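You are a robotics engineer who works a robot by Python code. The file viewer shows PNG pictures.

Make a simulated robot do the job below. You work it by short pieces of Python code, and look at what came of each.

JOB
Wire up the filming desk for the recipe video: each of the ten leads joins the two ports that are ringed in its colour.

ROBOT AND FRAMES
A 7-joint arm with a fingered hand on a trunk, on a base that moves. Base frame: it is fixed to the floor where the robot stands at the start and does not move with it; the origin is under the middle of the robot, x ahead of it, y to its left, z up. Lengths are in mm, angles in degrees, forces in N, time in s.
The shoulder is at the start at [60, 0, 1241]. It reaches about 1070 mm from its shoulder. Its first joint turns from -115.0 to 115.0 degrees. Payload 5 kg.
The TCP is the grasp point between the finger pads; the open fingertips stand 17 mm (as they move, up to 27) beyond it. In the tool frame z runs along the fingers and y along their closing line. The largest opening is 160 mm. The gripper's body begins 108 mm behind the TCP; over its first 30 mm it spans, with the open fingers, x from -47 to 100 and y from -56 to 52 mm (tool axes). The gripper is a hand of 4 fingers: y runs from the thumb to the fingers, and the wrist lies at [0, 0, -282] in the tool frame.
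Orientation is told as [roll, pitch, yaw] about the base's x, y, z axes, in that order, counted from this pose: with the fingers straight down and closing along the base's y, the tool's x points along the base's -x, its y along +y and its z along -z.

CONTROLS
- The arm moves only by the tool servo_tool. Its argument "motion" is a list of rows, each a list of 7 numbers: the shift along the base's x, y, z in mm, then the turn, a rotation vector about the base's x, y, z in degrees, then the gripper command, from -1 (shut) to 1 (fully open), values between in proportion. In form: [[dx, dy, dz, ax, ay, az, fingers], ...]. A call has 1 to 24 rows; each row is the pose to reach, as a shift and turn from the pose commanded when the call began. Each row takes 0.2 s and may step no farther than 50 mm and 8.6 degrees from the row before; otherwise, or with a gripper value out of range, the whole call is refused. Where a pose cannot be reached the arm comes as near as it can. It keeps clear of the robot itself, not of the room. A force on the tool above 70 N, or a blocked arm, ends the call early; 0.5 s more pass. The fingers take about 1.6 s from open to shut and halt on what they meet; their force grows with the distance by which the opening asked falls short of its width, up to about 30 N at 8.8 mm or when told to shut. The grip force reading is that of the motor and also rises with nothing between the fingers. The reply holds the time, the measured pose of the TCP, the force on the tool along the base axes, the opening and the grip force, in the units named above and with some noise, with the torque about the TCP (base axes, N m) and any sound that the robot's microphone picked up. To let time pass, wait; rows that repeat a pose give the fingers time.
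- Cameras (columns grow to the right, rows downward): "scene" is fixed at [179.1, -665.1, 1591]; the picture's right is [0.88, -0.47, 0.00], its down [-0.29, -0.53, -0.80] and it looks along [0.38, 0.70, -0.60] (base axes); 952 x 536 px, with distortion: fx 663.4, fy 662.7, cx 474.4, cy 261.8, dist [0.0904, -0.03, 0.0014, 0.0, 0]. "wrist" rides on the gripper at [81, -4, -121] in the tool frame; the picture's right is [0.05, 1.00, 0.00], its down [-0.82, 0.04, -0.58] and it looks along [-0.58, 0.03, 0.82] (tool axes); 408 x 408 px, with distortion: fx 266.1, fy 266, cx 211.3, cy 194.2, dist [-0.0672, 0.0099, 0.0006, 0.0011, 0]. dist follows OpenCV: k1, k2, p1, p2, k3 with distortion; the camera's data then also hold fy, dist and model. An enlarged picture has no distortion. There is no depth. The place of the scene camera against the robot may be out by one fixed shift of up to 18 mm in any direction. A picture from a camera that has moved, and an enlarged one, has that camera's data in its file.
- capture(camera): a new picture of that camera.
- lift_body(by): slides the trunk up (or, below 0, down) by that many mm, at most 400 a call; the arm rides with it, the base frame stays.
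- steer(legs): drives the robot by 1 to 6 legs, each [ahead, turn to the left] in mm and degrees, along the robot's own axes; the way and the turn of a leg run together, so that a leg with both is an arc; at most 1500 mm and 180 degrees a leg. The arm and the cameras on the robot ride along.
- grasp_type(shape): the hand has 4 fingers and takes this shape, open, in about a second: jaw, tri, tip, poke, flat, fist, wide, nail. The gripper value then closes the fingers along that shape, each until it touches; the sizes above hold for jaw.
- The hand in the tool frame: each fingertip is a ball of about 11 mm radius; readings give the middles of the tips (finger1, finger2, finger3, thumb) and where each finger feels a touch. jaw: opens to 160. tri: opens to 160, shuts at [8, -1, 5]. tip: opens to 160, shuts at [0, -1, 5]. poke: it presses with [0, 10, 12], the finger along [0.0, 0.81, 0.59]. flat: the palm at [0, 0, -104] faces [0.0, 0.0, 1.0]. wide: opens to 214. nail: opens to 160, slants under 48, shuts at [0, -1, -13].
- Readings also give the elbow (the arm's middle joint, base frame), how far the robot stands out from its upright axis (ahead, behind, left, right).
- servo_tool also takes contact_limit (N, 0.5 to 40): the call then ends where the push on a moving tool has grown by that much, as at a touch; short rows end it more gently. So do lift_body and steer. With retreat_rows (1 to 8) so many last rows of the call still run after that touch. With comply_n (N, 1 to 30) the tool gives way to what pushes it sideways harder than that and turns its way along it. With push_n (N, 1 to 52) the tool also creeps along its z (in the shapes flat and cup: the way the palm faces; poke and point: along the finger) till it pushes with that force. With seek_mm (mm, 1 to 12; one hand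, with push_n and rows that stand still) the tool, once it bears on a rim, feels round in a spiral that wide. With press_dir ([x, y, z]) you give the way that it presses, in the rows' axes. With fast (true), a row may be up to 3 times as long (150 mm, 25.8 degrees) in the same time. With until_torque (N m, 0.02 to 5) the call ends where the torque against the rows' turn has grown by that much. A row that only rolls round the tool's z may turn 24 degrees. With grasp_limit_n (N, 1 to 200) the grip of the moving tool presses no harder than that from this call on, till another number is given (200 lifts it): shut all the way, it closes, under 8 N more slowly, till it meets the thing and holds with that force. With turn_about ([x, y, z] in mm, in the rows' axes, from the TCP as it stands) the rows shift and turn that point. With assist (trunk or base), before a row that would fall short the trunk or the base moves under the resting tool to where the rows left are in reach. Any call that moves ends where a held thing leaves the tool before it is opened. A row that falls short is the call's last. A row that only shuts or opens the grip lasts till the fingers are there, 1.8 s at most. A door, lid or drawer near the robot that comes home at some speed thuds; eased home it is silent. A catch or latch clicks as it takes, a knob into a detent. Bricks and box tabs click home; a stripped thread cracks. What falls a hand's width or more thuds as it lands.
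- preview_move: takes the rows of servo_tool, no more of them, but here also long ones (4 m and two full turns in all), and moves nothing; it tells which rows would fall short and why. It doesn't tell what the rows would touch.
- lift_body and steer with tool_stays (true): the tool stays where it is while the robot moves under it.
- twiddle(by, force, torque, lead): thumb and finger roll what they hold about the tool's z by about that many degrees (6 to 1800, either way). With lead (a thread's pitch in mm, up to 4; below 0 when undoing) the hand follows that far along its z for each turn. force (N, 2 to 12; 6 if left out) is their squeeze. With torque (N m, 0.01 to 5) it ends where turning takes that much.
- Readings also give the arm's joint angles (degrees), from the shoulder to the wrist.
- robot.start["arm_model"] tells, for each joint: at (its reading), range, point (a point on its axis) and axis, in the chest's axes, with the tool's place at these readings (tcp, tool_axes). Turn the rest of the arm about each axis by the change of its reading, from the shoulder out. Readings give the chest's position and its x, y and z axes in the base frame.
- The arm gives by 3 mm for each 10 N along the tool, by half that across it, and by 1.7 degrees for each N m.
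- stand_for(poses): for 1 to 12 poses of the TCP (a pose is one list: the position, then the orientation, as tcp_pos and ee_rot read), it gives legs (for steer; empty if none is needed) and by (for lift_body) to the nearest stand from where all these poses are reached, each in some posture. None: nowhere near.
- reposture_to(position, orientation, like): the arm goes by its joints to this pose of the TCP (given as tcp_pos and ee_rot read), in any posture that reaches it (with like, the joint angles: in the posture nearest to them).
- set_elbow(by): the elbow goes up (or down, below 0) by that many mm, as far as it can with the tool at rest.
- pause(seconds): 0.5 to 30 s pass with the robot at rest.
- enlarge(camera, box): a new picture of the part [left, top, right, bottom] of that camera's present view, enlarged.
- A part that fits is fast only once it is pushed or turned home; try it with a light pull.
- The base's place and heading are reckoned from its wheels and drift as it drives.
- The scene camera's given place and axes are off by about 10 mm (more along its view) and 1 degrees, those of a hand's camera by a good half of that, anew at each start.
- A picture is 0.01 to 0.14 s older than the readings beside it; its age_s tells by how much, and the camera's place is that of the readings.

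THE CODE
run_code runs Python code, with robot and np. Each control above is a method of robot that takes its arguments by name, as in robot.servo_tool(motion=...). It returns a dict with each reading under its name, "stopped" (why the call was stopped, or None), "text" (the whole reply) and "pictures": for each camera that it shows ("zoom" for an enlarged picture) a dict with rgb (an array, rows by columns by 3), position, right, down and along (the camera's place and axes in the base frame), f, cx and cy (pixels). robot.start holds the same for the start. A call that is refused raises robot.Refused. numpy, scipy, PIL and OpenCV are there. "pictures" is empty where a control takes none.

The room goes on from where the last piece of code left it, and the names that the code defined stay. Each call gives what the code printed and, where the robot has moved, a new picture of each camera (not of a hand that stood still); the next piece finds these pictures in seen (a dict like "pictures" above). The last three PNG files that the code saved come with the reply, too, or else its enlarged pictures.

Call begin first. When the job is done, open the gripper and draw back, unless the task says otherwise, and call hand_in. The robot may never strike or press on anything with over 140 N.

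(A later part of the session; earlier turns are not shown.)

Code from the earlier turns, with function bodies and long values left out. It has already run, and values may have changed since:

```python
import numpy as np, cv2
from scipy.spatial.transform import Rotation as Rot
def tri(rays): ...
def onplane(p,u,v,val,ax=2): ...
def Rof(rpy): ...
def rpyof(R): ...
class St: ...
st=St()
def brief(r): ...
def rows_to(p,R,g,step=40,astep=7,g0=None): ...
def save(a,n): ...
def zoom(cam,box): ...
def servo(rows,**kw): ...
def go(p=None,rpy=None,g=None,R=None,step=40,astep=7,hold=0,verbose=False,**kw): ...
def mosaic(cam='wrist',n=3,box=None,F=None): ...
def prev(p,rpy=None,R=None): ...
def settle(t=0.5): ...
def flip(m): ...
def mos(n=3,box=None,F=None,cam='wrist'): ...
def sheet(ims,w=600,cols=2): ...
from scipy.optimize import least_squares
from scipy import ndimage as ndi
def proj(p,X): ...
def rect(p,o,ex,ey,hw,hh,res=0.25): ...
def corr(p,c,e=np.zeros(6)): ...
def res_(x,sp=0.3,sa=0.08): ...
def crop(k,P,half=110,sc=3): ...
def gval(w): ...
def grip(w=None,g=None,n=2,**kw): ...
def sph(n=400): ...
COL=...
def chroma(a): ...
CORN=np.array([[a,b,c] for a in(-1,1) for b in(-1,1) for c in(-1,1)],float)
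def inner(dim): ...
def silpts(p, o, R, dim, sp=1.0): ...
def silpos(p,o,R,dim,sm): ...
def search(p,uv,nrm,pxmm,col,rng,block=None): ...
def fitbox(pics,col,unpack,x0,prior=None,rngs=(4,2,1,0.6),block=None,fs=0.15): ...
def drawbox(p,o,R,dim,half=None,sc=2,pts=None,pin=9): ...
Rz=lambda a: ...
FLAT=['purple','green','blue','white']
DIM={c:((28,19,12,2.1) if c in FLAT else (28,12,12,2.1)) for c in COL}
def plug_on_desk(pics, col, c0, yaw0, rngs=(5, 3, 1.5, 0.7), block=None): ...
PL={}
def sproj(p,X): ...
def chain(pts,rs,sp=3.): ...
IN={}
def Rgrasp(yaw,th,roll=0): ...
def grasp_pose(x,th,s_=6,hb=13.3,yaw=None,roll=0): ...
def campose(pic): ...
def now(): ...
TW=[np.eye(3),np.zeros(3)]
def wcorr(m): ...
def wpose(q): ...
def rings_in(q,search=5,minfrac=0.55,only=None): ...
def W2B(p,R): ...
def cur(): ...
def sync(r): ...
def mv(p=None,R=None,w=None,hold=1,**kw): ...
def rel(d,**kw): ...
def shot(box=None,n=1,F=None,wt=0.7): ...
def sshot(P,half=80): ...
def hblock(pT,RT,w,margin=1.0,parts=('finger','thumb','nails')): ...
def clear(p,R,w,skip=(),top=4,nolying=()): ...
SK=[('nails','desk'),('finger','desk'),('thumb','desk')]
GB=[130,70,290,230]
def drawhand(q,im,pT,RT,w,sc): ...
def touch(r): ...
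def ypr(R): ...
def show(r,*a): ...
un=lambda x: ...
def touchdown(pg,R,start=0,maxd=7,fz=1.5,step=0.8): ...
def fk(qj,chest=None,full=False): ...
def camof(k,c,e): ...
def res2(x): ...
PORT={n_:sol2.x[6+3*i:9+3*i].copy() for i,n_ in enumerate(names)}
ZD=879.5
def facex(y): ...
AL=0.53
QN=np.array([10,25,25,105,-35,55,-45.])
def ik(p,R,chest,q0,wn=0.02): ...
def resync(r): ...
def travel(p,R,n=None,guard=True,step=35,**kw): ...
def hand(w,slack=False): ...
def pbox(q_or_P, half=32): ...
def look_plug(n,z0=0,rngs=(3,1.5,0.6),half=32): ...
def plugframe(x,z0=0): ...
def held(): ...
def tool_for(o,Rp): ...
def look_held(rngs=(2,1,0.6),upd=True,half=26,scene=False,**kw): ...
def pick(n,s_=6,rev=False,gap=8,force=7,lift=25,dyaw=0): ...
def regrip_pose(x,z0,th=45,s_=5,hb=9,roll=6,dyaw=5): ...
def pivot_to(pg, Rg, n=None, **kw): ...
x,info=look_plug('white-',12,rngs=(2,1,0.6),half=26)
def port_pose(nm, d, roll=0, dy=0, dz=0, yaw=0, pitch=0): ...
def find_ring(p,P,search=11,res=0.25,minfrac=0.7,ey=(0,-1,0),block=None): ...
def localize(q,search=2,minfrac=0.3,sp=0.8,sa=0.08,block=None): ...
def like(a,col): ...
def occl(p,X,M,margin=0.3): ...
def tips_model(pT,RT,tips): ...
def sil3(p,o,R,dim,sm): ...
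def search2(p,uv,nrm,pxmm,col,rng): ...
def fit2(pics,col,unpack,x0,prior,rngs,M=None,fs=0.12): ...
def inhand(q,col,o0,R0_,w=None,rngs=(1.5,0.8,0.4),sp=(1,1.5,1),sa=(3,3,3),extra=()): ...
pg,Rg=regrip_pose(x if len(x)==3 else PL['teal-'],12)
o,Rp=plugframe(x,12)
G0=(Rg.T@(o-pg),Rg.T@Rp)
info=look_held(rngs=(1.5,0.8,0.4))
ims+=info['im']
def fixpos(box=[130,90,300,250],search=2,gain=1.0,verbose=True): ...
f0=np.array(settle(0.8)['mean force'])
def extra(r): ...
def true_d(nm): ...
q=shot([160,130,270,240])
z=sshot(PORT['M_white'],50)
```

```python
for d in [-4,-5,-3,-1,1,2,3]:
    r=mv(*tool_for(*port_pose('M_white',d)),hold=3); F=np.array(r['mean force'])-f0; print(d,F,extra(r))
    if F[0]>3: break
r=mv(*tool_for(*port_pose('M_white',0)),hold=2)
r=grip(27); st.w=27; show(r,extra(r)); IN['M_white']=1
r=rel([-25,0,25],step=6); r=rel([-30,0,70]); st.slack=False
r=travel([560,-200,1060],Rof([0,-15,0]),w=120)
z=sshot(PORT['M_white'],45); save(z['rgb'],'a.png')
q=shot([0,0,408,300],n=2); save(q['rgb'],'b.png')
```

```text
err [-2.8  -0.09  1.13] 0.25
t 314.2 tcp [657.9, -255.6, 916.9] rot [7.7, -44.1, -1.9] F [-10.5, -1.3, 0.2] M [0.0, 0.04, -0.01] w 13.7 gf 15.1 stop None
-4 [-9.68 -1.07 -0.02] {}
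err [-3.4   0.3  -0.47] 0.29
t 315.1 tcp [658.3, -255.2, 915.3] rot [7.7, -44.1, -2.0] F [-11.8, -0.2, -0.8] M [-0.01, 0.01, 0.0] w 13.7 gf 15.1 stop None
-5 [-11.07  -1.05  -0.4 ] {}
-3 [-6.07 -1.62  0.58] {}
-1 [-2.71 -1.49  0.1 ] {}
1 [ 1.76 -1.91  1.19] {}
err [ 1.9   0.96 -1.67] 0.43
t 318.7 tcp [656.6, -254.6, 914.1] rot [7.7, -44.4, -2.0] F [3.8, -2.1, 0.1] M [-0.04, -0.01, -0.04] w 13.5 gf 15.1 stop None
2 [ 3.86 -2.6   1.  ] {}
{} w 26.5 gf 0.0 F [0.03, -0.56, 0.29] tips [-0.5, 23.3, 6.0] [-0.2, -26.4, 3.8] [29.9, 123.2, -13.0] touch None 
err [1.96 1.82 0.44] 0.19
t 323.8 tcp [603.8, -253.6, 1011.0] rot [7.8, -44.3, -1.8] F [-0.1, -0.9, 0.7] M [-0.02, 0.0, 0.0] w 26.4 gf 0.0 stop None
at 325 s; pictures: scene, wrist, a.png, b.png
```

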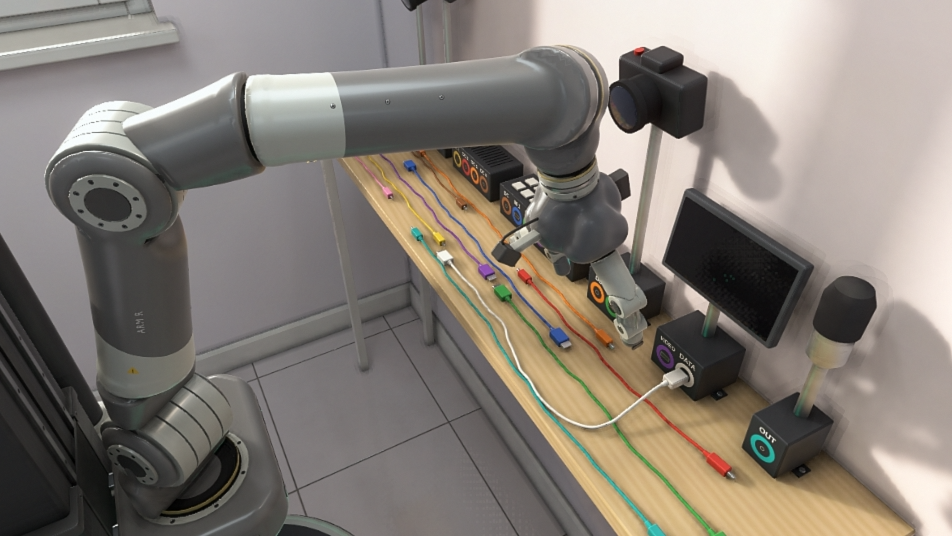

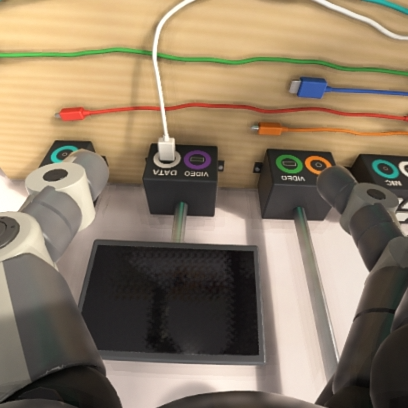

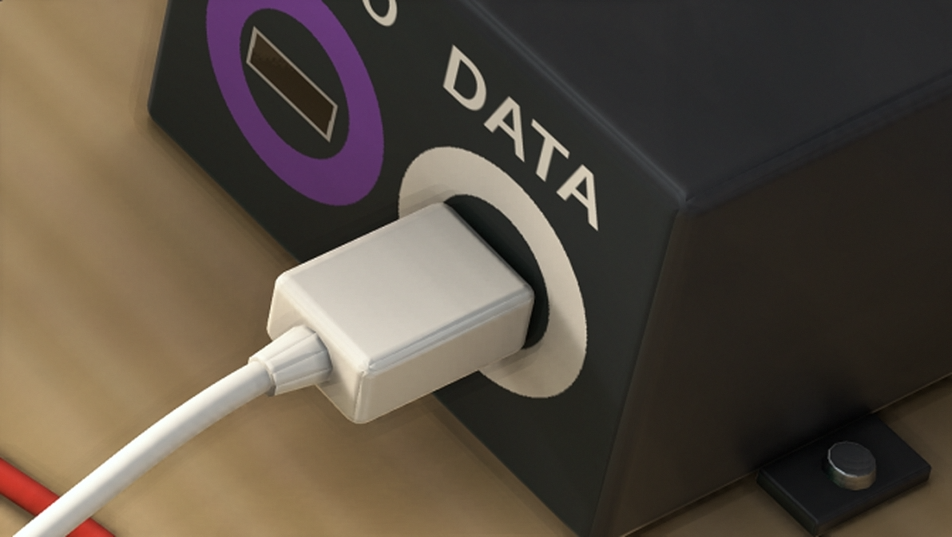

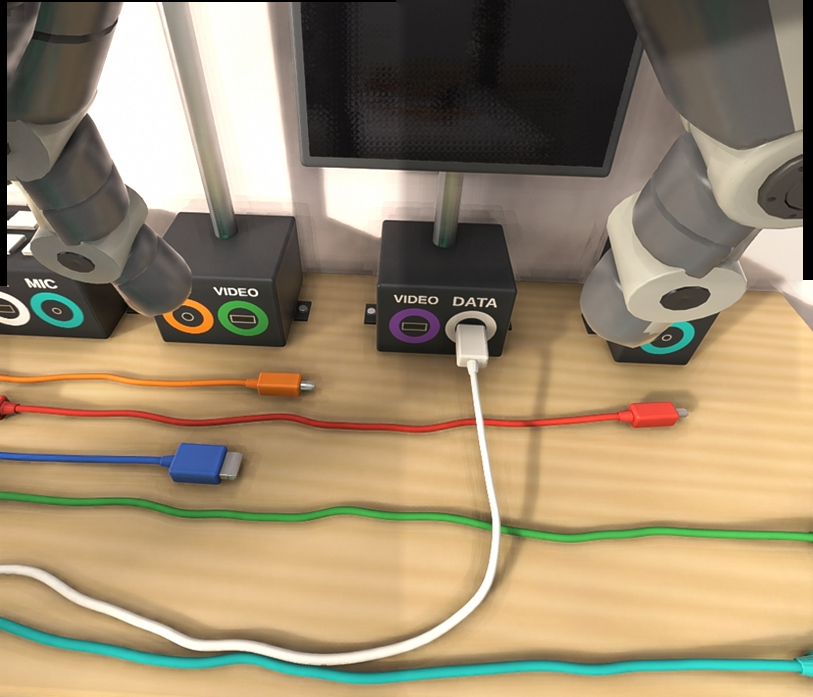

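```python
def Gfor(th=45,s_=5,hb=9,roll=6,dyaw=5):
    x=np.array([0,0,0.]); pg,Rg=regrip_pose(x,0,th,s_,hb,roll,dyaw); o,Rp=plugframe(x,0); return (Rg.T@(o-pg),Rg.T@Rp)
def probe(dy,G,ds=(12,10,8,6,5,4,3,2,1,0)):
    st.G=G; r=travel(*tool_for(*port_pose('M_white',35,dy=dy,dz=50)),w=14.5); r=mv(*tool_for(*port_pose('M_white',22,dy=dy)),hold=2,step=10); fixpos()
    print('probe',dy,r['fingertips'][1],r['fingertips'][3],r['joint angles'])
    for d in ds:
        pt,Rt=tool_for(*port_pose('M_white',d,dy=dy)); r=mv(pt,Rt,hold=3); print(d,r['mean force'],r.get('touch'),clear(pt,Rt,14.5,top=1),extra(r))
        if np.linalg.norm(r['mean force'])>4: break
    im=shot([140,110,290,250])['rgb']
    r=mv(*tool_for(*port_pose('M_white',22,dy=dy))); r=mv(*tool_for(*port_pose('M_white',35,dy=dy,dz=50))); return im
PL['red-']=np.array([637,-378,-80.]); PL['white+']=np.array([526,165,90.])
a=probe(-38,Gfor(45,5,9,4,3)); b=probe(38,Gfor(45,4,10.5,0,0))
save(np.hstack([a,b]),'a.png')
```

```text
no rings
probe -38 [-0.9, 17.6, 5.3] [-0.2, -20.1, 3.9] [66.9, 16.2, 30.7, 103.8, 30.9, 44.0, -170.1]
err [ 2.07  0.3  -1.84] 0.21
t 329.6 tcp [647.0, -292.3, 914.0] rot [9.0, -44.7, -3.0] F [0.3, 0.2, -0.1] M [-0.01, 0.02, -0.01] w 14.4 gf 0.0 stop None
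12 [0.22, 0.06, 0.41] None [(1.9, 'finger', 'boot_M_white')] {}
10 [-0.58, -0.4, 0.23] [None, [-4.0, 27.9, 9.6], None, None] [(0.9, 'finger', 'plug_M_white')] {}
8 [-2.43, -1.61, 0.44] [None, [-3.2, 29.3, 8.5], None, None] [(-0.5, 'finger', 'plug_M_white')] {}
6 [-3.02, -2.05, 1.09] [None, [-1.9, 30.4, 8.5], None, None] [(-1.9, 'finger', 'plug_M_white')] {}
5 [-3.5, -2.58, 1.25] [None, [-0.8, 30.9, 8.5], None, None] [(-2.5, 'finger', 'plug_M_white')] {}
fix [-1.32  0.59  0.02] [-0.   -0.02  0.11] [('M_purple', np.float64(0.68))]
probe 38 [0.7, 17.7, 5.4] [-0.2, -20.1, 3.9] [61.8, 6.5, 32.6, 114.6, 36.7, 32.3, -162.9]
12 [0.09, 0.24, -0.19] None [(1.0, 'thumb', 'boot_M_white')] {}
10 [-1.92, 0.85, 0.16] [None, None, None, [-6.0, -30.8, 5.7]] [(0.1, 'thumb', 'plug_M_white')] {}
8 [-3.68, 2.97, 0.11] [None, None, None, [-4.5, -32.7, 5.3]] [(-1.2, 'thumb', 'plug_M_white')] {}
at 343 s; pictures: scene, wrist, a.png
```

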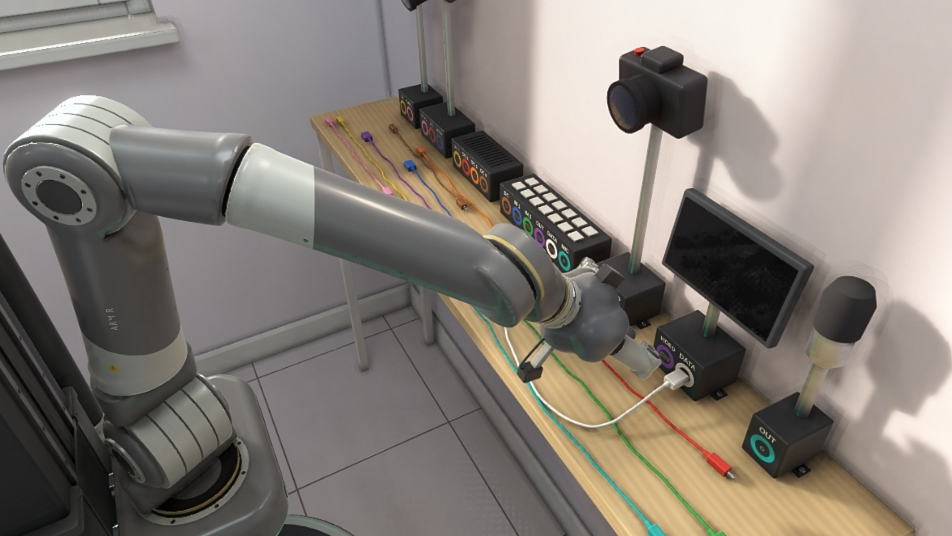

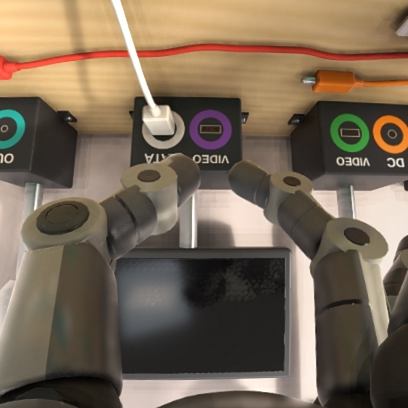

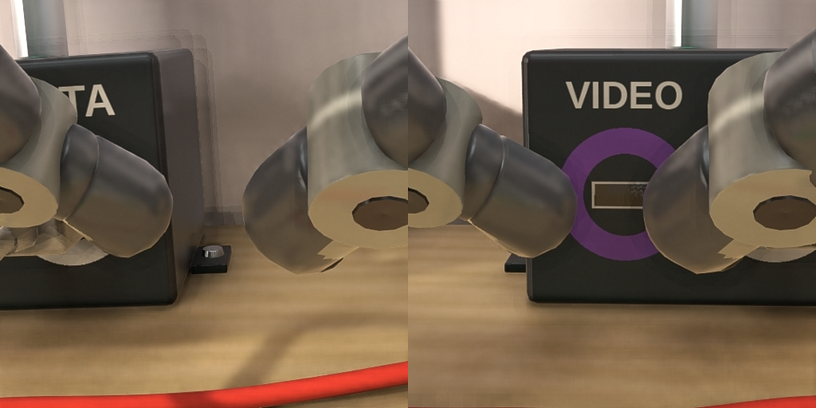

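```python
for zc in (900,1050):
  for nm,R in (('pick+90',Rgrasp(90,0)),('re+90',Rgrasp(90,42,4)),('re+60',Rgrasp(60,42,4)),('ins15',Rgrasp(0,42,15))):
    print(zc,nm)
    for y in ((80,250,400,600) if nm!='ins15' else (-385,-250,-60,200,420,580)):
        qj,e=ik(np.array([530. if nm!='ins15' else 660,y,912]),R,[0,0,zc],QN); print('    ',y,qj.round(0),round(e,2))
def survey(ys=(-330,-60,210,480),x=560,z=1075):
    w0=st.w; ims=[]; res=0.8; Y0,Y1,X0,X1=860,-560,700,440
    acc=np.zeros((int((X0-X1)/res)+1,int((Y0-Y1)/res)+1,3)); ws=np.zeros(acc.shape[:2]); Q=[]
    for y in ys:
        r=travel([x-(40 if abs(y)>400 else 0),y,z-(30 if abs(y)>400 else 0)],Rof([0,-8,0]),w=160); q=shot([0,0,408,270],n=2); Q.append(q)
    st.Q=Q; return topmap(Q)
def topmap(Q,Y0=860,Y1=-560,X0=700,X1=440,res=0.8,z=4):
    ys=np.arange(Y0,Y1,-res); xs=np.arange(X0,X1,-res); G=np.stack([*np.meshgrid(xs,ys,indexing='ij'),np.full((len(xs),len(ys)),ZD+z)],-1)
    acc=np.zeros(G.shape,np.float32); best=np.zeros(G.shape[:2])
    for q in Q:
        uv=proj(q,G).astype(np.float32); h,w=q['rgb'].shape[:2]; im=cv2.remap(cv2.GaussianBlur(q['rgb'],(0,0),0.6),uv[...,0],uv[...,1],cv2.INTER_LINEAR)
        ok=(uv[...,0]>12)&(uv[...,0]<w-12)&(uv[...,1]>2)&(uv[...,1]<h-14)&(im.sum(-1)>0)&((G-q['position'])@q['along']>0); wt=ok/(1+np.abs(G[...,1]-q['position'][1]))
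        m=wt>best; acc[m]=im[m]; best[m]=wt[m]
    im=acc.astype(np.uint8).copy()
    for y in range(int(np.ceil(Y1/50)*50),int(Y0),50):
        u=int((Y0-y)/res); cv2.line(im,(u,len(xs)-8),(u,len(xs)),(255,255,255),1)
        if y%100==0: cv2.putText(im,str(y),(u-15,len(xs)-11),0,0.42,(255,255,255),1,cv2.LINE_AA)
    for x in range(int(np.ceil(X1/50)*50),int(X0),50):
        v=int((X0-x)/res); cv2.line(im,(0,v),(8,v),(255,255,255),1); cv2.putText(im,str(x),(10,v+4),0,0.42,(255,255,255),1,cv2.LINE_AA)
    return im
r=rel([-30,0,60]); save(survey(),'a.png')
```

```text
900 pick+90
     80 [  53.   40.   93.   98.  -72.  105. -169.] 0.05
     250 [   6.   22.   43.   88.  -42.   93. -169.] 0.01
     400 [ -25.   32.   24.   68.  -42.  101. -164.] 0.0
     600 [ -44.   62.   46.   18.  -86.  131. -169.] 4.56
900 re+90
     80 [  69.   68.  103.  102.  -55.   90. -169.] 0.03
     250 [  53.   43.   85.  104.  -21.   66. -169.] 0.01
     400 [  23.   32.   63.   96.   -2.   58. -169.] 0.01
     600 [ -23.   37.   28.   72.    7.   59. -162.] 0.0
900 re+60
     80 [  92.   30.   96.  119.   -3.   54. -169.] 0.04
     250 [  72.   11.   89.  120.   24.   44. -169.] 0.09
     400 [  -5.    9.   27.  111.   31.   37. -156.] 0.0
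     600 [ -27.   28.   28.   87.   -7.   32. -109.] 0.0
900 ins15
     -385 [  66.   32.   28.   81.   16.   61. -161.] 0.0
     -250 [  60.   18.   27.  101.   29.   49. -159.] 0.0
     -60 [  41.    5.   26.  116.   40.   33. -145.] 0.0
     200 [ 51.  21.  81. 115. -70.  29. -21.] 0.04
     420 [-22.  22.  24.  95. -62.  37. -13.] 0.0
     580 [-39.  40.  22.  67. -69.  54. -17.] 0.0
1050 pick+90
     80 [  33.   26.   52.  111.  -41.   67. -169.] 0.02
     250 [  -8.   27.   25.  100.  -30.   68. -162.] 0.0
     400 [ -23.   38.   25.   82.  -36.   77. -152.] 0.0
     600 [ -48.   71.   23.   19.  -57.  114. -163.] 0.02
1050 re+90
     80 [  69.   75.   90.  111.  -59.   75. -169.] 0.02
     250 [  46.   52.   72.  112.  -23.   48. -169.] 0.01
     400 [  19.   45.   57.  104.   -3.   39. -169.] 0.01
     600 [ -21.   47.   30.   81.   15.   41. -168.] 0.0
1050 re+60
     80 [  76.   41.   75.  128.   -4.   32. -169.] 0.01
     250 [ 56.  58.  86. 129. -73.  30. -88.] 0.01
     400 [ 30.  55.  80. 120. -91.  30. -60.] 0.01
     600 [ -6.  53.  62.  95. -84.  30. -54.] 0.02
1050 ins15
     -385 [  68.   43.   30.   89.   24.   44. -169.] 0.0
     -250 [ 90.  60.  76. 108. -57.  29. -92.] 0.02
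     -60 [  79.   56.   82.  124. -104.   30.  -30.] 0.01
     200 [-19.  19.  -0. 122.   2.  -6. -64.] 1.37
     420 [-23.  34.  23. 103. -97.  30.  25.] 0.0
     580 [-39.  48.  21.  76. -83.  43.   6.] 0.0
err [ 1.31 -1.03  1.91] 0.2
t 345.3 tcp [576.5, -274.3, 1053.1] rot [1.5, -26.4, -0.5] F [0.1, 0.6, -0.3] M [0.0, -0.02, 0.02] w 119.8 gf 0.1 stop None
err [ 1.9 -1.6  0.4] 0.49
t 346.4 tcp [561.9, -331.6, 1075.4] rot [0.2, -8.3, 0.3] F [0.9, 0.0, -0.9] M [-0.04, 0.01, 0.02] w 160.3 gf 0.1 stop None
err [ 2.2  0.  -1.7] 0.14
t 351.8 tcp [562.2, 210.0, 1073.3] rot [0.0, -7.9, 0.1] F [-0.2, -0.1, -0.5] M [0.02, 0.01, -0.02] w 160.3 gf 0.2 stop None
err [ 1.  -2.3  1.1] 0.18
t 354.6 tcp [521.0, 477.7, 1046.1] rot [0.1, -7.9, 0.1] F [0.0, -0.6, 0.2] M [0.01, -0.01, 0.01] w 160.3 gf 0.1 stop None
at 355 s; pictures: scene, wrist, a.png
```

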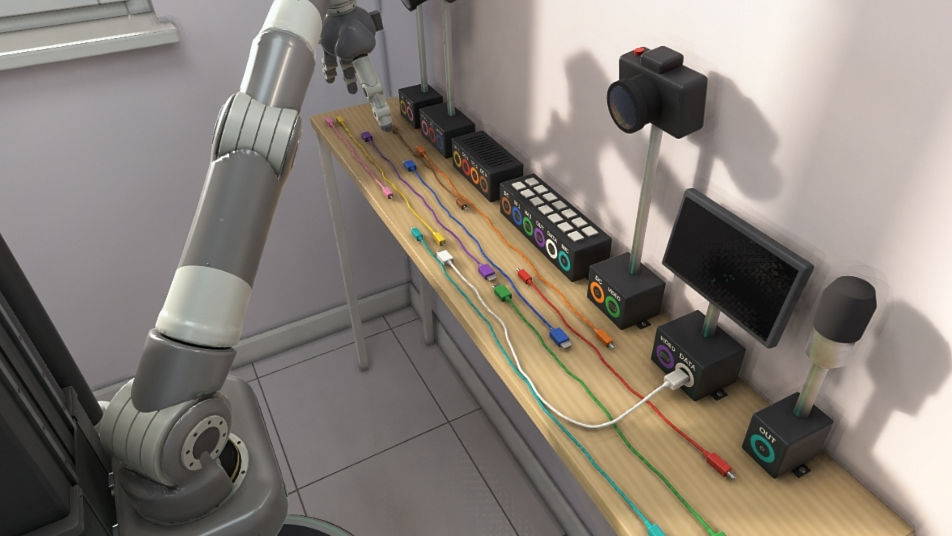

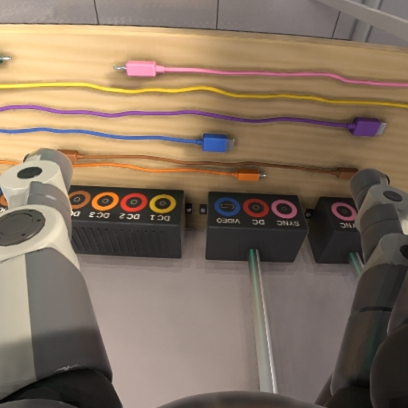

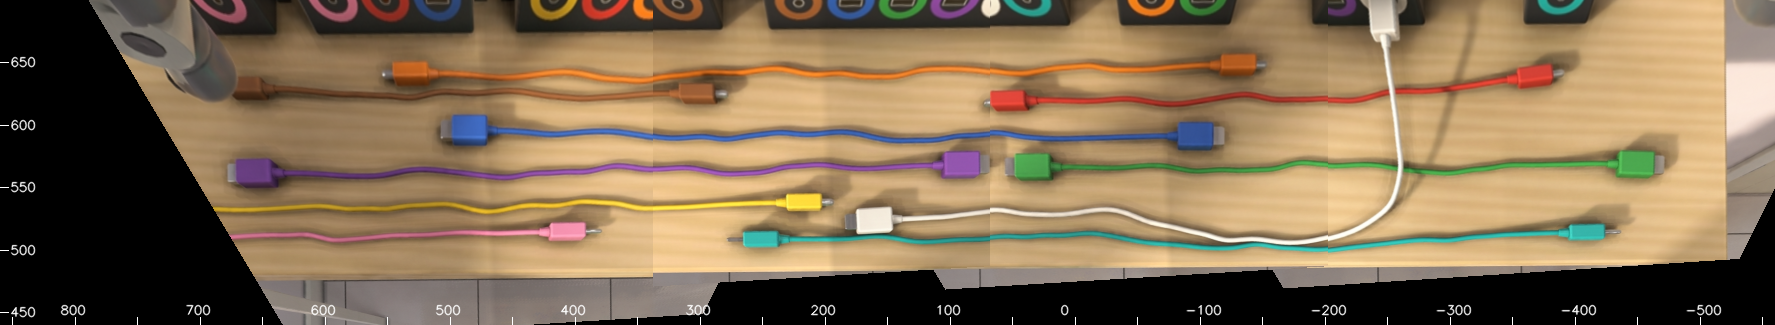

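```python
def trunk(z):
    by=z-st.last['chest position'][2]
    if abs(by)>15:
        p,R=cur(); r=robot.lift_body(by=float(by),tool_stays=True); resync(r)
        if r['stopped']: print('trunk',r['stopped'])
        mv(p,R)
def localmap(c,pose=None,w=None,hw=60,z=3,res=0.25,q=None,shape='tip'):
    q=q or shot(pbox([c[0],c[1],ZD],hw*1.15)); im=rect(q,[c[0],c[1],ZD+z],[0,-1,0],[-1,0,0],hw,hw,res).copy()
    T=lambda X:(int((c[1]+hw-X[1])/res),int((c[0]+hw-X[0])/res))
    for a in range(int(np.ceil((c[0]-hw)/10)*10),int(c[0]+hw),10):
        v=T([a,c[1]])[1]; cv2.line(im,(0,v),(6,v),(255,255,255),1)
        if a%20==0: cv2.putText(im,str(a),(8,v+4),0,0.38,(255,255,255),1,cv2.LINE_AA)
    for a in range(int(np.ceil((c[1]-hw)/10)*10),int(c[1]+hw),10):
        u=T([c[0],a])[0]; cv2.line(im,(u,im.shape[0]-6),(u,im.shape[0]),(255,255,255),1)
        if a%20==0: cv2.putText(im,str(a),(u-12,im.shape[0]-9),0,0.38,(255,255,255),1,cv2.LINE_AA)
    if pose is not None:
        p,R=pose
        for ww,colr in zip(w,((0,255,255),(255,0,255))):
            for (y0,y1,hx) in ((ww/2+9.5,ww/2+17,6.5),(-ww/2-15,-ww/2-19,8)):
                pts=np.array([T(p+R@np.array([a,b,18])) for a,b in ((-hx,y0),(hx,y0),(hx,y1),(-hx,y1))]); cv2.polylines(im,[pts],True,colr,1)
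    return im
def pickpose(n,s_=6,rev=False,dyaw=0,side=0):
    x=PL[n]; pg,Rg=grasp_pose(x,0,s_,hb=14.1,yaw=x[2]+dyaw+(180 if rev else 0),roll=-2.3); return pg+Rg[:,1]*side,Rg
r=travel([540,250,1020],Rof([0,0,20]),w=60); trunk(1100)
n='purple-'; pg,Rg=pickpose(n,12,rev=True); print(clear(pg,Rg,34,SK,nolying=[n]))
r=travel(pg+[0,0,70],Rg,w=70); print(r['joint angles'])
PL[n],i=look_plug(n); PL['white+'],i=look_plug('white+',rngs=(6,4,2,1,0.6)); pg,Rg=pickpose(n,12,rev=True)
save(np.hstack([localmap(PL[n],(pg,Rg),(34,16)),cv2.resize(i['im'],(481,481))]),'a.png')
```

```text
[(22.3, 'thumb', 'red+'), (25.1, 'nails', 'red+'), (29.8, 'thumb', 'S'), (38.4, 'thumb', 'keys')]
[37.6, 35.5, 63.2, 105.0, -56.1, 73.1, -161.7]
look purple- [568.86  94.41 -89.42] d [ 0.24  1.61 -0.14] 60 77
look white+ [524.58 166.51  92.98] d [-1.42  1.51  2.98] 29 73
at 365 s; pictures: scene, wrist, a.png
```

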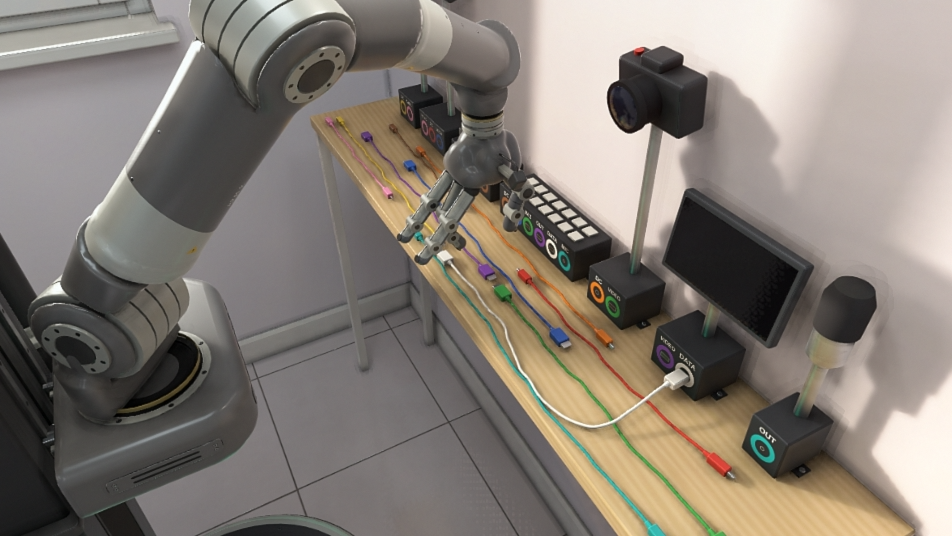

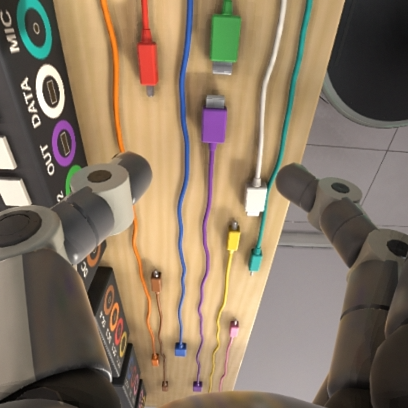

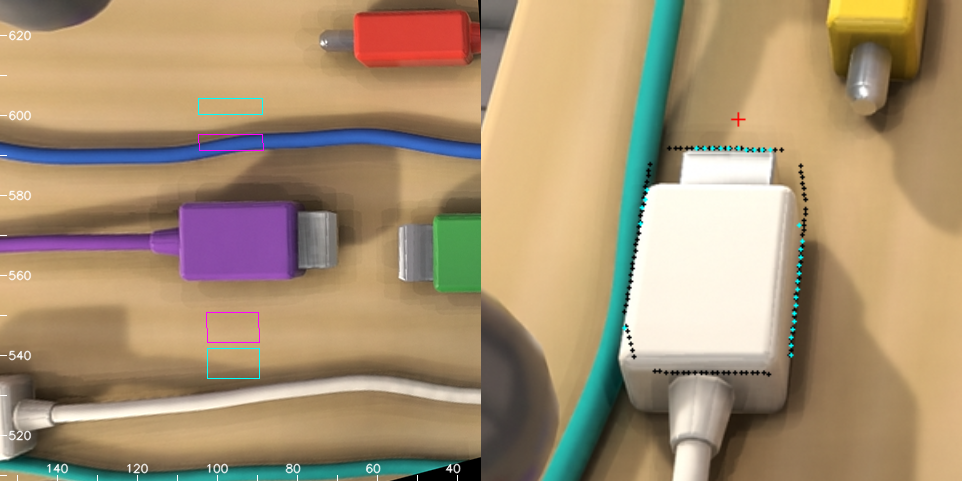

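```python
def coarse(q,col,x0,z0=0,span=12,aspan=15):
    W_=DIM[col][1]; res=0.5; best=(-9,None); hw=span+26
    for a in np.arange(-aspan,aspan+.1,3):
        Rm=Rz(x0[2]+a); c=np.array([x0[0],x0[1],ZD+z0+6]); l=like(rect(q,c,Rm[:,0],Rm[:,1],hw,hw,res),col).astype(np.float32)
        # template: the silhouette of the body, seen on this plane
        C=c+(CORN*[13.6,W_/2-.4,5.6])@Rm.T; d=C-q['position']; X=q['position']+d*((c[2]-q['position'][2])/d[:,2])[:,None]; uv=((X-c)@Rm[:,:2]+25)/res
        T=np.zeros((101,101),np.uint8); cv2.fillConvexPoly(T,cv2.convexHull(np.round(uv).astype(np.int32)),1); D=cv2.dilate(T,np.ones((11,11),np.uint8))-T
        K=(T/T.sum()-0.8*D/D.sum()).astype(np.float32); sc=cv2.matchTemplate(l,K,cv2.TM_CCORR); _,mx,_,loc=cv2.minMaxLoc(sc)
        if mx>best[0]: e=Rm[:2,:2]@(np.array(loc)*res+25-hw); best=(mx,np.array([x0[0]+e[0],x0[1]+e[1],x0[2]+a]))
    return best
def look_plug(n,z0=0,rngs=(1.5,0.8,0.4),half=32,span=0,aspan=15,q=None):
    x00=np.array(PL[n],float); col=n[:-1]; q=q or shot(pbox([x00[0],x00[1],ZD+6+z0],half+span)); pT,RT=wpose(q); x0=x00; sc=None
    if span: sc,x0=coarse(q,col,x00,z0,span,aspan)
    un=lambda x:(np.array([x[0],x[1],ZD+6+z0])+Rz(x[2])@np.array([14,0,0]),Rz(x[2]),DIM[col])
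    x,info=fit2([q],col,un,x0,lambda x:0.3*(x-x0)/[3,3,6],rngs,tips_model(pT,RT,q['tips']))
    print('look',n,x,'d',x-x00,info['inl'],info['tot'],sc); info['im']=drawbox(q,*un(x),sc=300,pts=info['D'][0][2]); info['q']=q
    return x,info
def pick(n,s_=12,rev=False,w=None,force=7,lift=25,dyaw=0,side=0,maxdz=1.3):
    col=n[:-1]; W_=DIM[col][1]; ims=[]; w=w or W_+8; st.slack=False
    pg,Rg=pickpose(n,s_,rev,dyaw,side); c=clear(pg,Rg,w,SK,nolying=[n],top=2); print(c)
    r=mv(pg+[0,0,20],Rg,w=w,step=20)
    x,info=look_plug(n,span=3,aspan=6); ims.append(info['im'])
    if info['inl']<0.45*info['tot']: save(sheet(ims,300,4),'a.png'); raise RuntimeError('poor fit')
    PL[n]=x; pg,Rg=pickpose(n,s_,rev,dyaw,side)
    r=touchdown(pg,Rg,3.2,maxd=6,fz=1.2); dz=cur()[0][2]-pg[2]
    if dz>maxdz: q=shot(GB); save(q['rgb'],'a.png'); raise RuntimeError('early touch')
    if side: r=rel(-Rg[:,1]*side+[0,0,0.3],hold=1)
    r=grip(g=-1,n=2,grasp_limit_n=force); r=settle(0.6); show(r,'shut')
    p,R=cur(); o,Rp=plugframe(PL[n]); st.G=(R.T@(o-p),R.T@Rp); st.col=col; st.n=n; st.slack=True
    r=rel([0,0,lift],step=5,hold=2); show(r,'lifted')
    if r['stopped']: raise RuntimeError('lost')
    info=look_held(rngs=(3,1.5,0.8,0.4),sp=(1,2,1),sa=(5,3,5)); ims+=info['im']; del PL[n]
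    return ims
def look_held(rngs=(1.5,0.8,0.4),upd=True,half=24,scene=False,**kw):
    o,Rp=held(); q=shot(pbox(o+Rp@[-14,0,0],half)); ex=[sshot(o,40)] if scene else []
    o1,R1,info=inhand(q,st.col,*st.G,rngs=rngs,extra=ex,**kw)
    print('held d',info['x'],info['inl'],info['tot'],'sd',info['sd'][1:].round(1))
    if upd: st.G=(o1,R1)
    return info
PL['white+'],i=look_plug('white+',span=10); ims=[i['im']]
ims+=pick('purple-',12,rev=True,w=31); ims.append(shot(GB)['rgb']); save(sheet(ims,320,4),'a.png')
```

```text
look white+ [522.33 166.37  94.04] d [-2.25 -0.14  1.06] 60 135 0.6452652812004089
[(24.2, 'thumb', 'red+'), (27.1, 'nails', 'red+')]
look purple- [568.    95.26 -89.33] d [-0.86  0.86  0.1 ] 113 155 0.8429427742958069
down -0.2 w 29.7 gf 0.0 F [0.51, 0.75, 3.22] tips [0.2, 26.5, 6.4] [0.5, -28.3, 4.7] [29.8, 124.2, -14.5] touch None 
shut w 13.2 gf 6.7 F [1.76, 0.14, 2.76] tips [0.0, 16.0, 6.0] [0.4, -20.9, 3.3] [29.6, 98.9, 3.4] touch [None, [0.0, 8.4, 6.6], None, [-0.7, -11.1, 6.9]] 
lifted w 12.9 gf 7.4 F [-0.17, 0.03, -0.26] tips [0.0, 16.0, 6.0] [0.4, -20.9, 3.3] [30.5, 97.1, 4.1] touch [None, [-0.4, 8.5, 7.2], None, [0.0, -11.0, 6.8]] 
held d [ 0.55 -2.15 -0.27  1.38 -1.62  9.32] 40 123 sd [0.2 0.8 2.  2.7 0.8]
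at 376 s; pictures: scene, wrist, a.png
```

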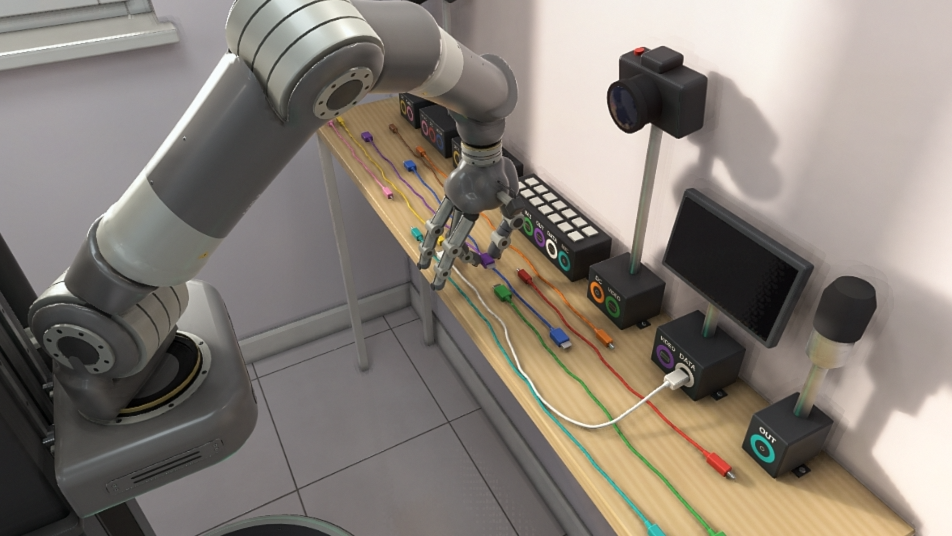

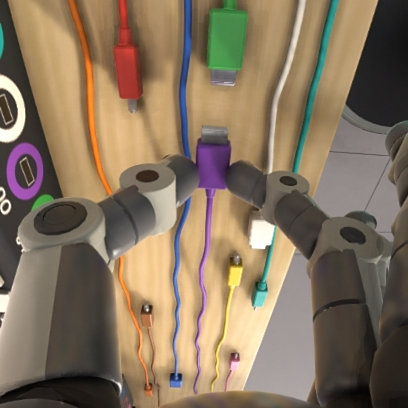

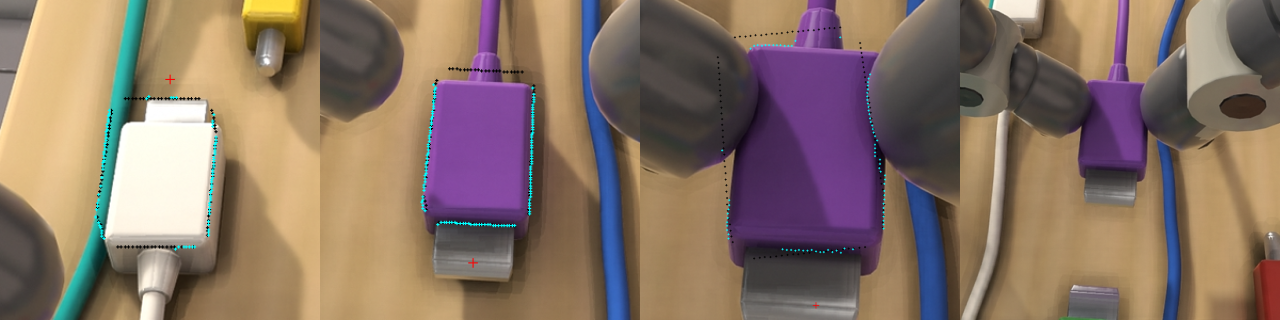

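```python
PINL={c:(9 if c in FLAT else 14 if c in('teal','pink') else 9.5) for c in COL}
def pin_sph(col):
    if col in FLAT: return np.array([[a,b,0,2.9] for a in np.arange(2,7.6,1.8) for b in np.arange(-5.2,5.3,1.3)])
    return np.array([[a,0,0,3.1 if PINL[col]<12 else 2.2] for a in np.arange(2,PINL[col]-1,1.)])
BOOT=np.array(chain([[-29,0,0],[-36,0,0],[-50,0,0]],[3.9,3.2,3.2],1.5))
def own(col,o,R):
    M=np.vstack([BOOT,pin_sph(col)]); M[:,:3]=o+M[:,:3]@R.T; return M
def fit2(pics,col,unpack,x0,prior,rngs,M=None,fs=0.12):
    x=np.array(x0,float)
    for rng in rngs:
        o,R,dim=unpack(x); D=[]; Mb=own(col,o,R); MM=Mb if M is None else np.vstack([M,Mb])
        for p in pics:
            sm=silpts(p,o,R,dim,0.5); uv,k=silpos(p,o,R,dim,sm); pt,ok=search2(p,uv,sm[:,3:5],k,col,rng)
            X=sil3(p,o,R,dim,sm); d=X-p['position']; far=X+30*d/np.linalg.norm(d,axis=1,keepdims=True)
            vis=~occl(p,X,MM,0.3+rng/2)&~occl(p,far,Mb[:7],0.2); ok&=vis; D.append((p,sm[ok],pt[ok],int(vis.sum())))
        def f(x):
            o,R,dim=unpack(x); out=[]
            for p,sm,pt,_ in D:
                if len(sm): uv,k=silpos(p,o,R,dim,sm); out.append(np.sum((uv-pt)*sm[:,3:5],1)/k)
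            sc=max(fs,rng/4); rs=np.concatenate(out) if out else np.zeros(0)
            return np.concatenate([np.sign(rs)*sc*np.sqrt(np.log1p((rs/sc)**2)),prior(x)])
        so=least_squares(f,x); x=so.x
    n=sum(len(d[1]) for d in D); rs=so.fun[:n]
    return x,dict(n=n,tot=sum(d[3] for d in D),inl=int((np.abs(rs)<0.14).sum()),D=D,sd=np.sqrt(np.diag(np.linalg.inv(so.jac.T@so.jac)))*0.3)
def coarse3(q,col,o,R,span=8,aspan=12,M=None):
    # search shift (in the plug's plane) and yaw; scores the top face against a band round the outline
    W_=DIM[col][1]; res=0.4; best=(-9,None); hw=span+30; c=o+R@[-14,0,6]
    for a in np.arange(-aspan,aspan+.1,2):
        Rm=R@Rz(a); l=like(rect(q,c,Rm[:,0],Rm[:,1],hw,hw,res),col).astype(np.float32)
        if M is not None:
            aa=np.arange(-hw,hw+1e-6,res)[::3]; X=(c+aa[None,:,None]*Rm[:,0]+aa[:,None,None]*Rm[:,1]).reshape(-1,3)
            hid=cv2.resize(occl(q,X,M,0.5).reshape(len(aa),-1).astype(np.uint8),l.shape[::-1],interpolation=cv2.INTER_NEAREST)>0; l[hid]=0.5
        def poly(P):
            d=c+P@Rm.T-q['position']; X=q['position']+d*(((c-q['position'])@Rm[:,2])/(d@Rm[:,2]))[:,None]; T=np.zeros((151,151),np.uint8)
            cv2.fillConvexPoly(T,cv2.convexHull(np.round(((X-c)@Rm[:,:2]+30)/res).astype(np.int32)),1); return T
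        top=poly(CORN*[13.3,W_/2-.6,0]); sil=poly(CORN*[13.6,W_/2-.3,5.6]+[0,0,-6]); dc=poly(CORN*[5,7.3 if col in FLAT else 3,2.6]+[19,0,-6])|poly(CORN*[8,4,4]+[-22,0,-6])
        D=(cv2.dilate(sil,np.ones((13,13),np.uint8))>0)&(sil==0)&(dc==0); Bd=(top>0)&(cv2.erode(top,np.ones((13,13),np.uint8))==0)
        K=(Bd/Bd.sum()-D/D.sum()).astype(np.float32); _,mx,_,loc=cv2.minMaxLoc(cv2.matchTemplate(l,K,cv2.TM_CCORR))
        if mx>best[0]: cc=c+Rm[:,:2]@(np.array(loc)*res+30-hw); best=(mx,cc+Rm@[14,0,-6],Rm)
    return best
def coarse(q,col,x0,z0=0,span=12,aspan=15):
    mx,o,R=coarse3(q,col,*plugframe(x0,z0),span,aspan,tips_model(*wpose(q),q['tips'])); c=o-14*R[:,0]; a=np.degrees(np.arctan2(R[1,0],R[0,0])); return mx,np.array([c[0],c[1],x0[2]+(a-x0[2]+180)%360-180])
def look_held(rngs=(1.5,0.8,0.4),upd=True,half=24,scene=False,span=0,**kw):
    o,Rp=held(); q=shot(pbox(o+Rp@[-14,0,0],half+span)); ex=[sshot(o,40)] if scene else []; G=st.G; pT,RT=wpose(q)
    if span:
        mx,o2,R2=coarse3(q,st.col,pT+RT@G[0],RT@G[1],span,14,tips_model(pT,RT,q['tips'])); G=(RT.T@(o2-pT),RT.T@R2)
    o1,R1,info=inhand(q,st.col,*G,rngs=rngs,extra=ex,**kw); piv=np.array([-14,0,0.])
    print('held d',st.G[1].T@(o1+R1@piv-st.G[0])-piv,ypr(st.G[1].T@R1),info['inl'],info['tot'],'sd',info['sd'][1:].round(1))
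    if upd: st.G=(o1,R1)
    return info
PL['white+'],i=look_plug('white+',span=10,q=i['q']); ims=[i['im']]
p,R=cur(); R1=R.T@Rz(-89.3); st.G=(np.array([0,-1,13.])+R1@[16,0,0],R1)
ims+=look_held(span=4)['im']; print(st.G[0],ypr(cur()[1]@st.G[1])); save(sheet(ims,320,4),'a.png')
```

```text
look white+ [524.89 160.79  92.92] d [ 2.56 -5.58 -1.12] 23 136 0.7022756338119507
held d [ 2.84  0.32 -0.67] [-1.6   1.71  0.61] 57 69 sd [0.3 0.6 1.5 2.4 1. ]
[18.83 -1.48 14.11] [ -1.6    1.71 -88.69]
at 376 s; pictures: a.png
```

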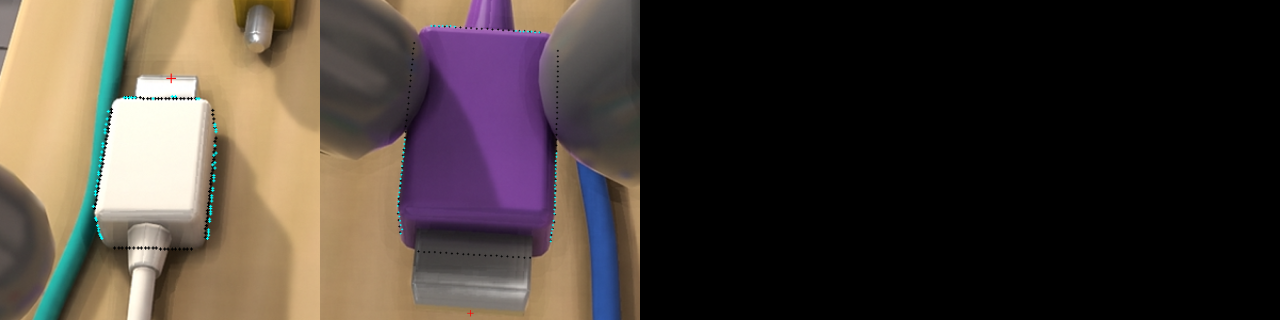

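```python
def place(x,z0=0,name=None,w=None,fz=0.9,look=True):
    o,Rp=plugframe(x,z0); p,R=cur(); yaw_now=np.degrees(np.arctan2(*(R@st.G[1])[[1,0],0])); Rt=Rz(x[2]-yaw_now)@R
    c=o-14*Rp[:,0]; pt=c-Rt@(st.G[0]-14*st.G[1][:,0])
    r=travel(pt+[0,0,10],Rt); ims=look_held(span=2)['im']
    yaw_now=np.degrees(np.arctan2(*(cur()[1]@st.G[1])[[1,0],0])); Rt=Rz(x[2]-yaw_now)@cur()[1]; pt=c-Rt@(st.G[0]-14*st.G[1][:,0])
    r=mv(pt+[0,0,3],Rt,step=4,hold=3); f0=r['mean force'][2]
    for i in range(9):
        r=rel([0,0,-0.7],hold=3)
        if r['mean force'][2]-f0>fz: break
    print('set down at',round(cur()[0][2]-pt[2],1),r['mean force'])
    w=w or DIM[st.col][1]+6; r=grip(w); st.w=w; r=settle(0.6); st.slack=False; name=name or st.n; PL[name]=np.array(x,float)
    if look: PL[name],info=look_plug(name,z0,span=4); ims.append(info['im'])
    return ims
print(ypr(cur()[1]@st.G[1]))
xw=PL['white+']; ims=place([xw[0],xw[1],xw[2]-182],12)
r=rel([0,0,60]); r=grip(60); st.w=60; ims.append(localmap(PL['purple-'],z=18)); save(sheet(ims,400,3),'a.png')
```

```text
[ -1.6    1.71 -88.69]
err [-0.94 -1.44  2.03] 0.32
t 377.2 tcp [522.6, 164.2, 923.2] rot [-0.1, 0.2, 90.0] F [0.2, 0.3, 0.5] M [-0.01, -0.03, 0.02] w 12.9 gf 7.2 stop None
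held d [-0.01 -0.04 -0.04] [-0.16  1.07  0.04] 57 68 sd [0.3 0.6 1.5 2.5 0.9]
set down at -0.4 [-0.34, -0.46, 1.47]
look purple- [524.56 160.53 -90.51] d [-0.33 -0.26 -1.43] 106 108 0.9774426817893982
at 387 s; pictures: scene, wrist, a.png
```

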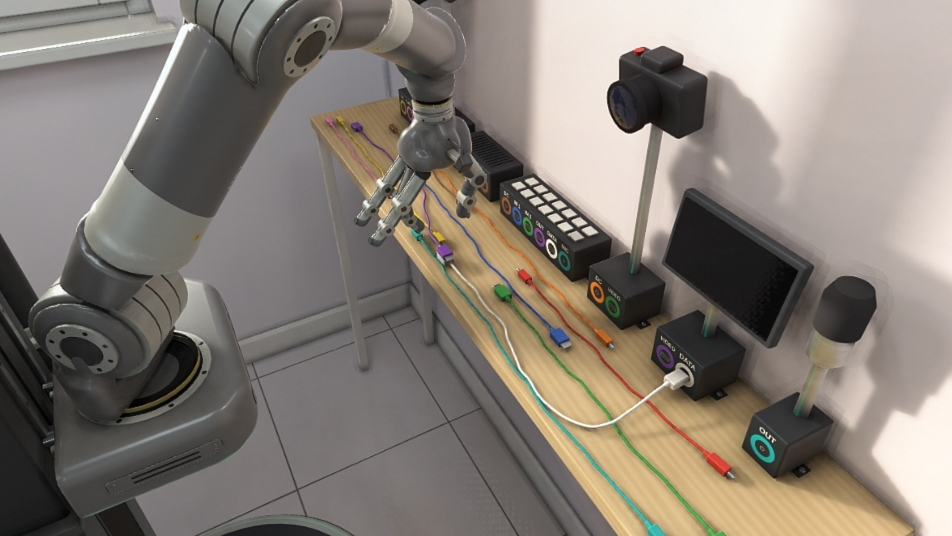

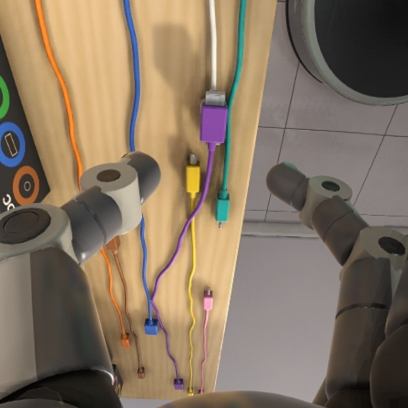

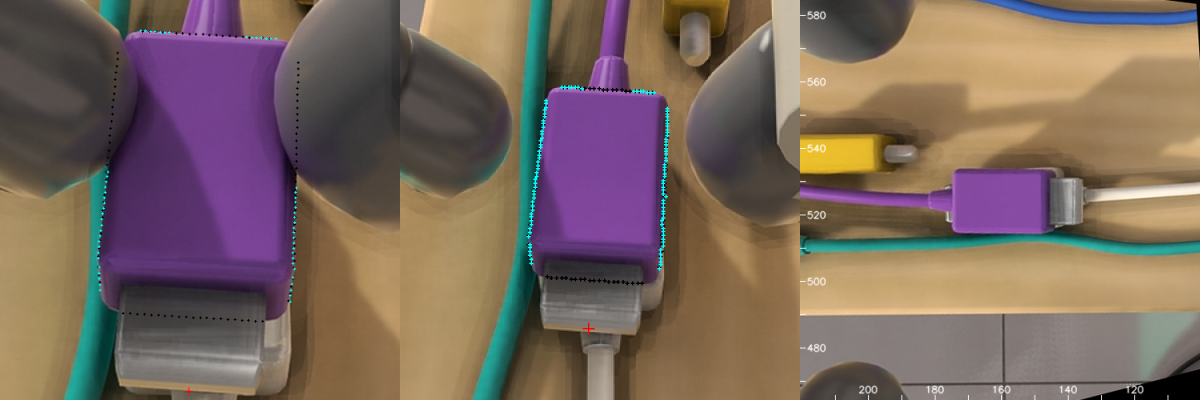

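```python
def regrip(n,z0=12,th=45,s_=4.5,hb=9.5,roll=4,dyaw=3,force=15,direct=False,lift=25,gap=9):
    W_=DIM[n[:-1]][1]; ims=[]; kw=dict(th=th,s_=s_,hb=hb,roll=roll,dyaw=dyaw)
    pg,Rg=regrip_pose(PL[n],z0,**kw); st.slack=True; c=clear(pg,Rg,W_+gap,SK,nolying=[n],top=3); print(c); st.slack=False
    if direct:
        r=grip(W_+gap); st.w=W_+gap; r=pivot_to(pg+[0,0,3],Rg)
    else:
        r=travel(pg+[0,0,45],Rg,w=W_+gap); PL[n],info=look_plug(n,z0,span=3,aspan=6); pg,Rg=regrip_pose(PL[n],z0,**kw); r=mv(pg+[0,0,10],Rg,step=10)
    x,info=look_plug(n,z0,half=26); PL[n]=x; pg,Rg=regrip_pose(x,z0,**kw); r=mv(pg,Rg,step=4,hold=2); show(r,'at plug'); print(r['joint angles'])
    if np.linalg.norm(r['mean force'])>2.5: save(shot(GB)['rgb'],'a.png'); raise RuntimeError('touching')
    x,info=look_plug(n,z0,half=26); PL[n]=x; ims.append(info['im'])
    p,R=cur(); o,Rp=plugframe(x,z0); st.G=(R.T@(o-p),R.T@Rp); st.col=n[:-1]; st.n=n
    r=grip(g=-1,n=2,grasp_limit_n=6); r=grip(g=-1,n=3,grasp_limit_n=force); r=settle(0.6); show(r,'shut'); st.slack=True
    r=rel([0,0,lift],step=5,hold=2)
    if r['stopped']: raise RuntimeError('lost')
    ims+=look_held(rngs=(2,1,0.5))['im']; del PL[n]; return ims
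r=travel([540,170,1020],Rgrasp(0,10)); trunk(900)
r=travel([525,170,1000],Rgrasp(-88,45,3)); print(r['joint angles'])
ims=regrip('purple-',s_=4,hb=10,roll=3,dyaw=1); save(sheet(ims,400,2),'a.png')
```

```text
[-13.2, 25.8, 38.0, 80.6, -105.5, 143.3, -7.9]
[(0.5, 'idleRs', 'desk'), (6.2, 'thumb', 'white+'), (9.4, 'finger', 'white+')]
look purple- [524.66 160.92 -89.95] d [0.1  0.39 0.56] 111 117 0.9670303463935852
look purple- [524.2  163.04 -89.48] d [-0.46  2.12  0.47] 79 99 None
at plug w 29.5 gf 0.1 F [-0.03, -0.07, -0.46] tips [0.7, 24.2, 6.3] [0.6, -27.5, 3.6] [30.0, 123.6, -13.0] touch None 
[-8.4, 32.7, 45.0, 88.4, -100.7, 133.4, 10.7]
look purple- [525.02 161.06 -88.52] d [ 0.82 -1.98  0.96] 71 92 None
shut w 16.3 gf 15.0 F [0.38, 0.09, 0.63] tips [-0.7, 17.1, 5.1] [-1.0, -19.2, 2.9] [30.0, 97.3, 3.5] touch [[37.2, 96.4, 10.8], [0.2, 9.1, 5.3], None, [-0.1, -8.8, 4.4]] 
held d [ 0.42 -0.84  1.34] [1.26 0.1  0.44] 40 49 sd [0.3 0.3 0.8 0.5 1.1]
at 408 s; pictures: scene, wrist, a.png
```

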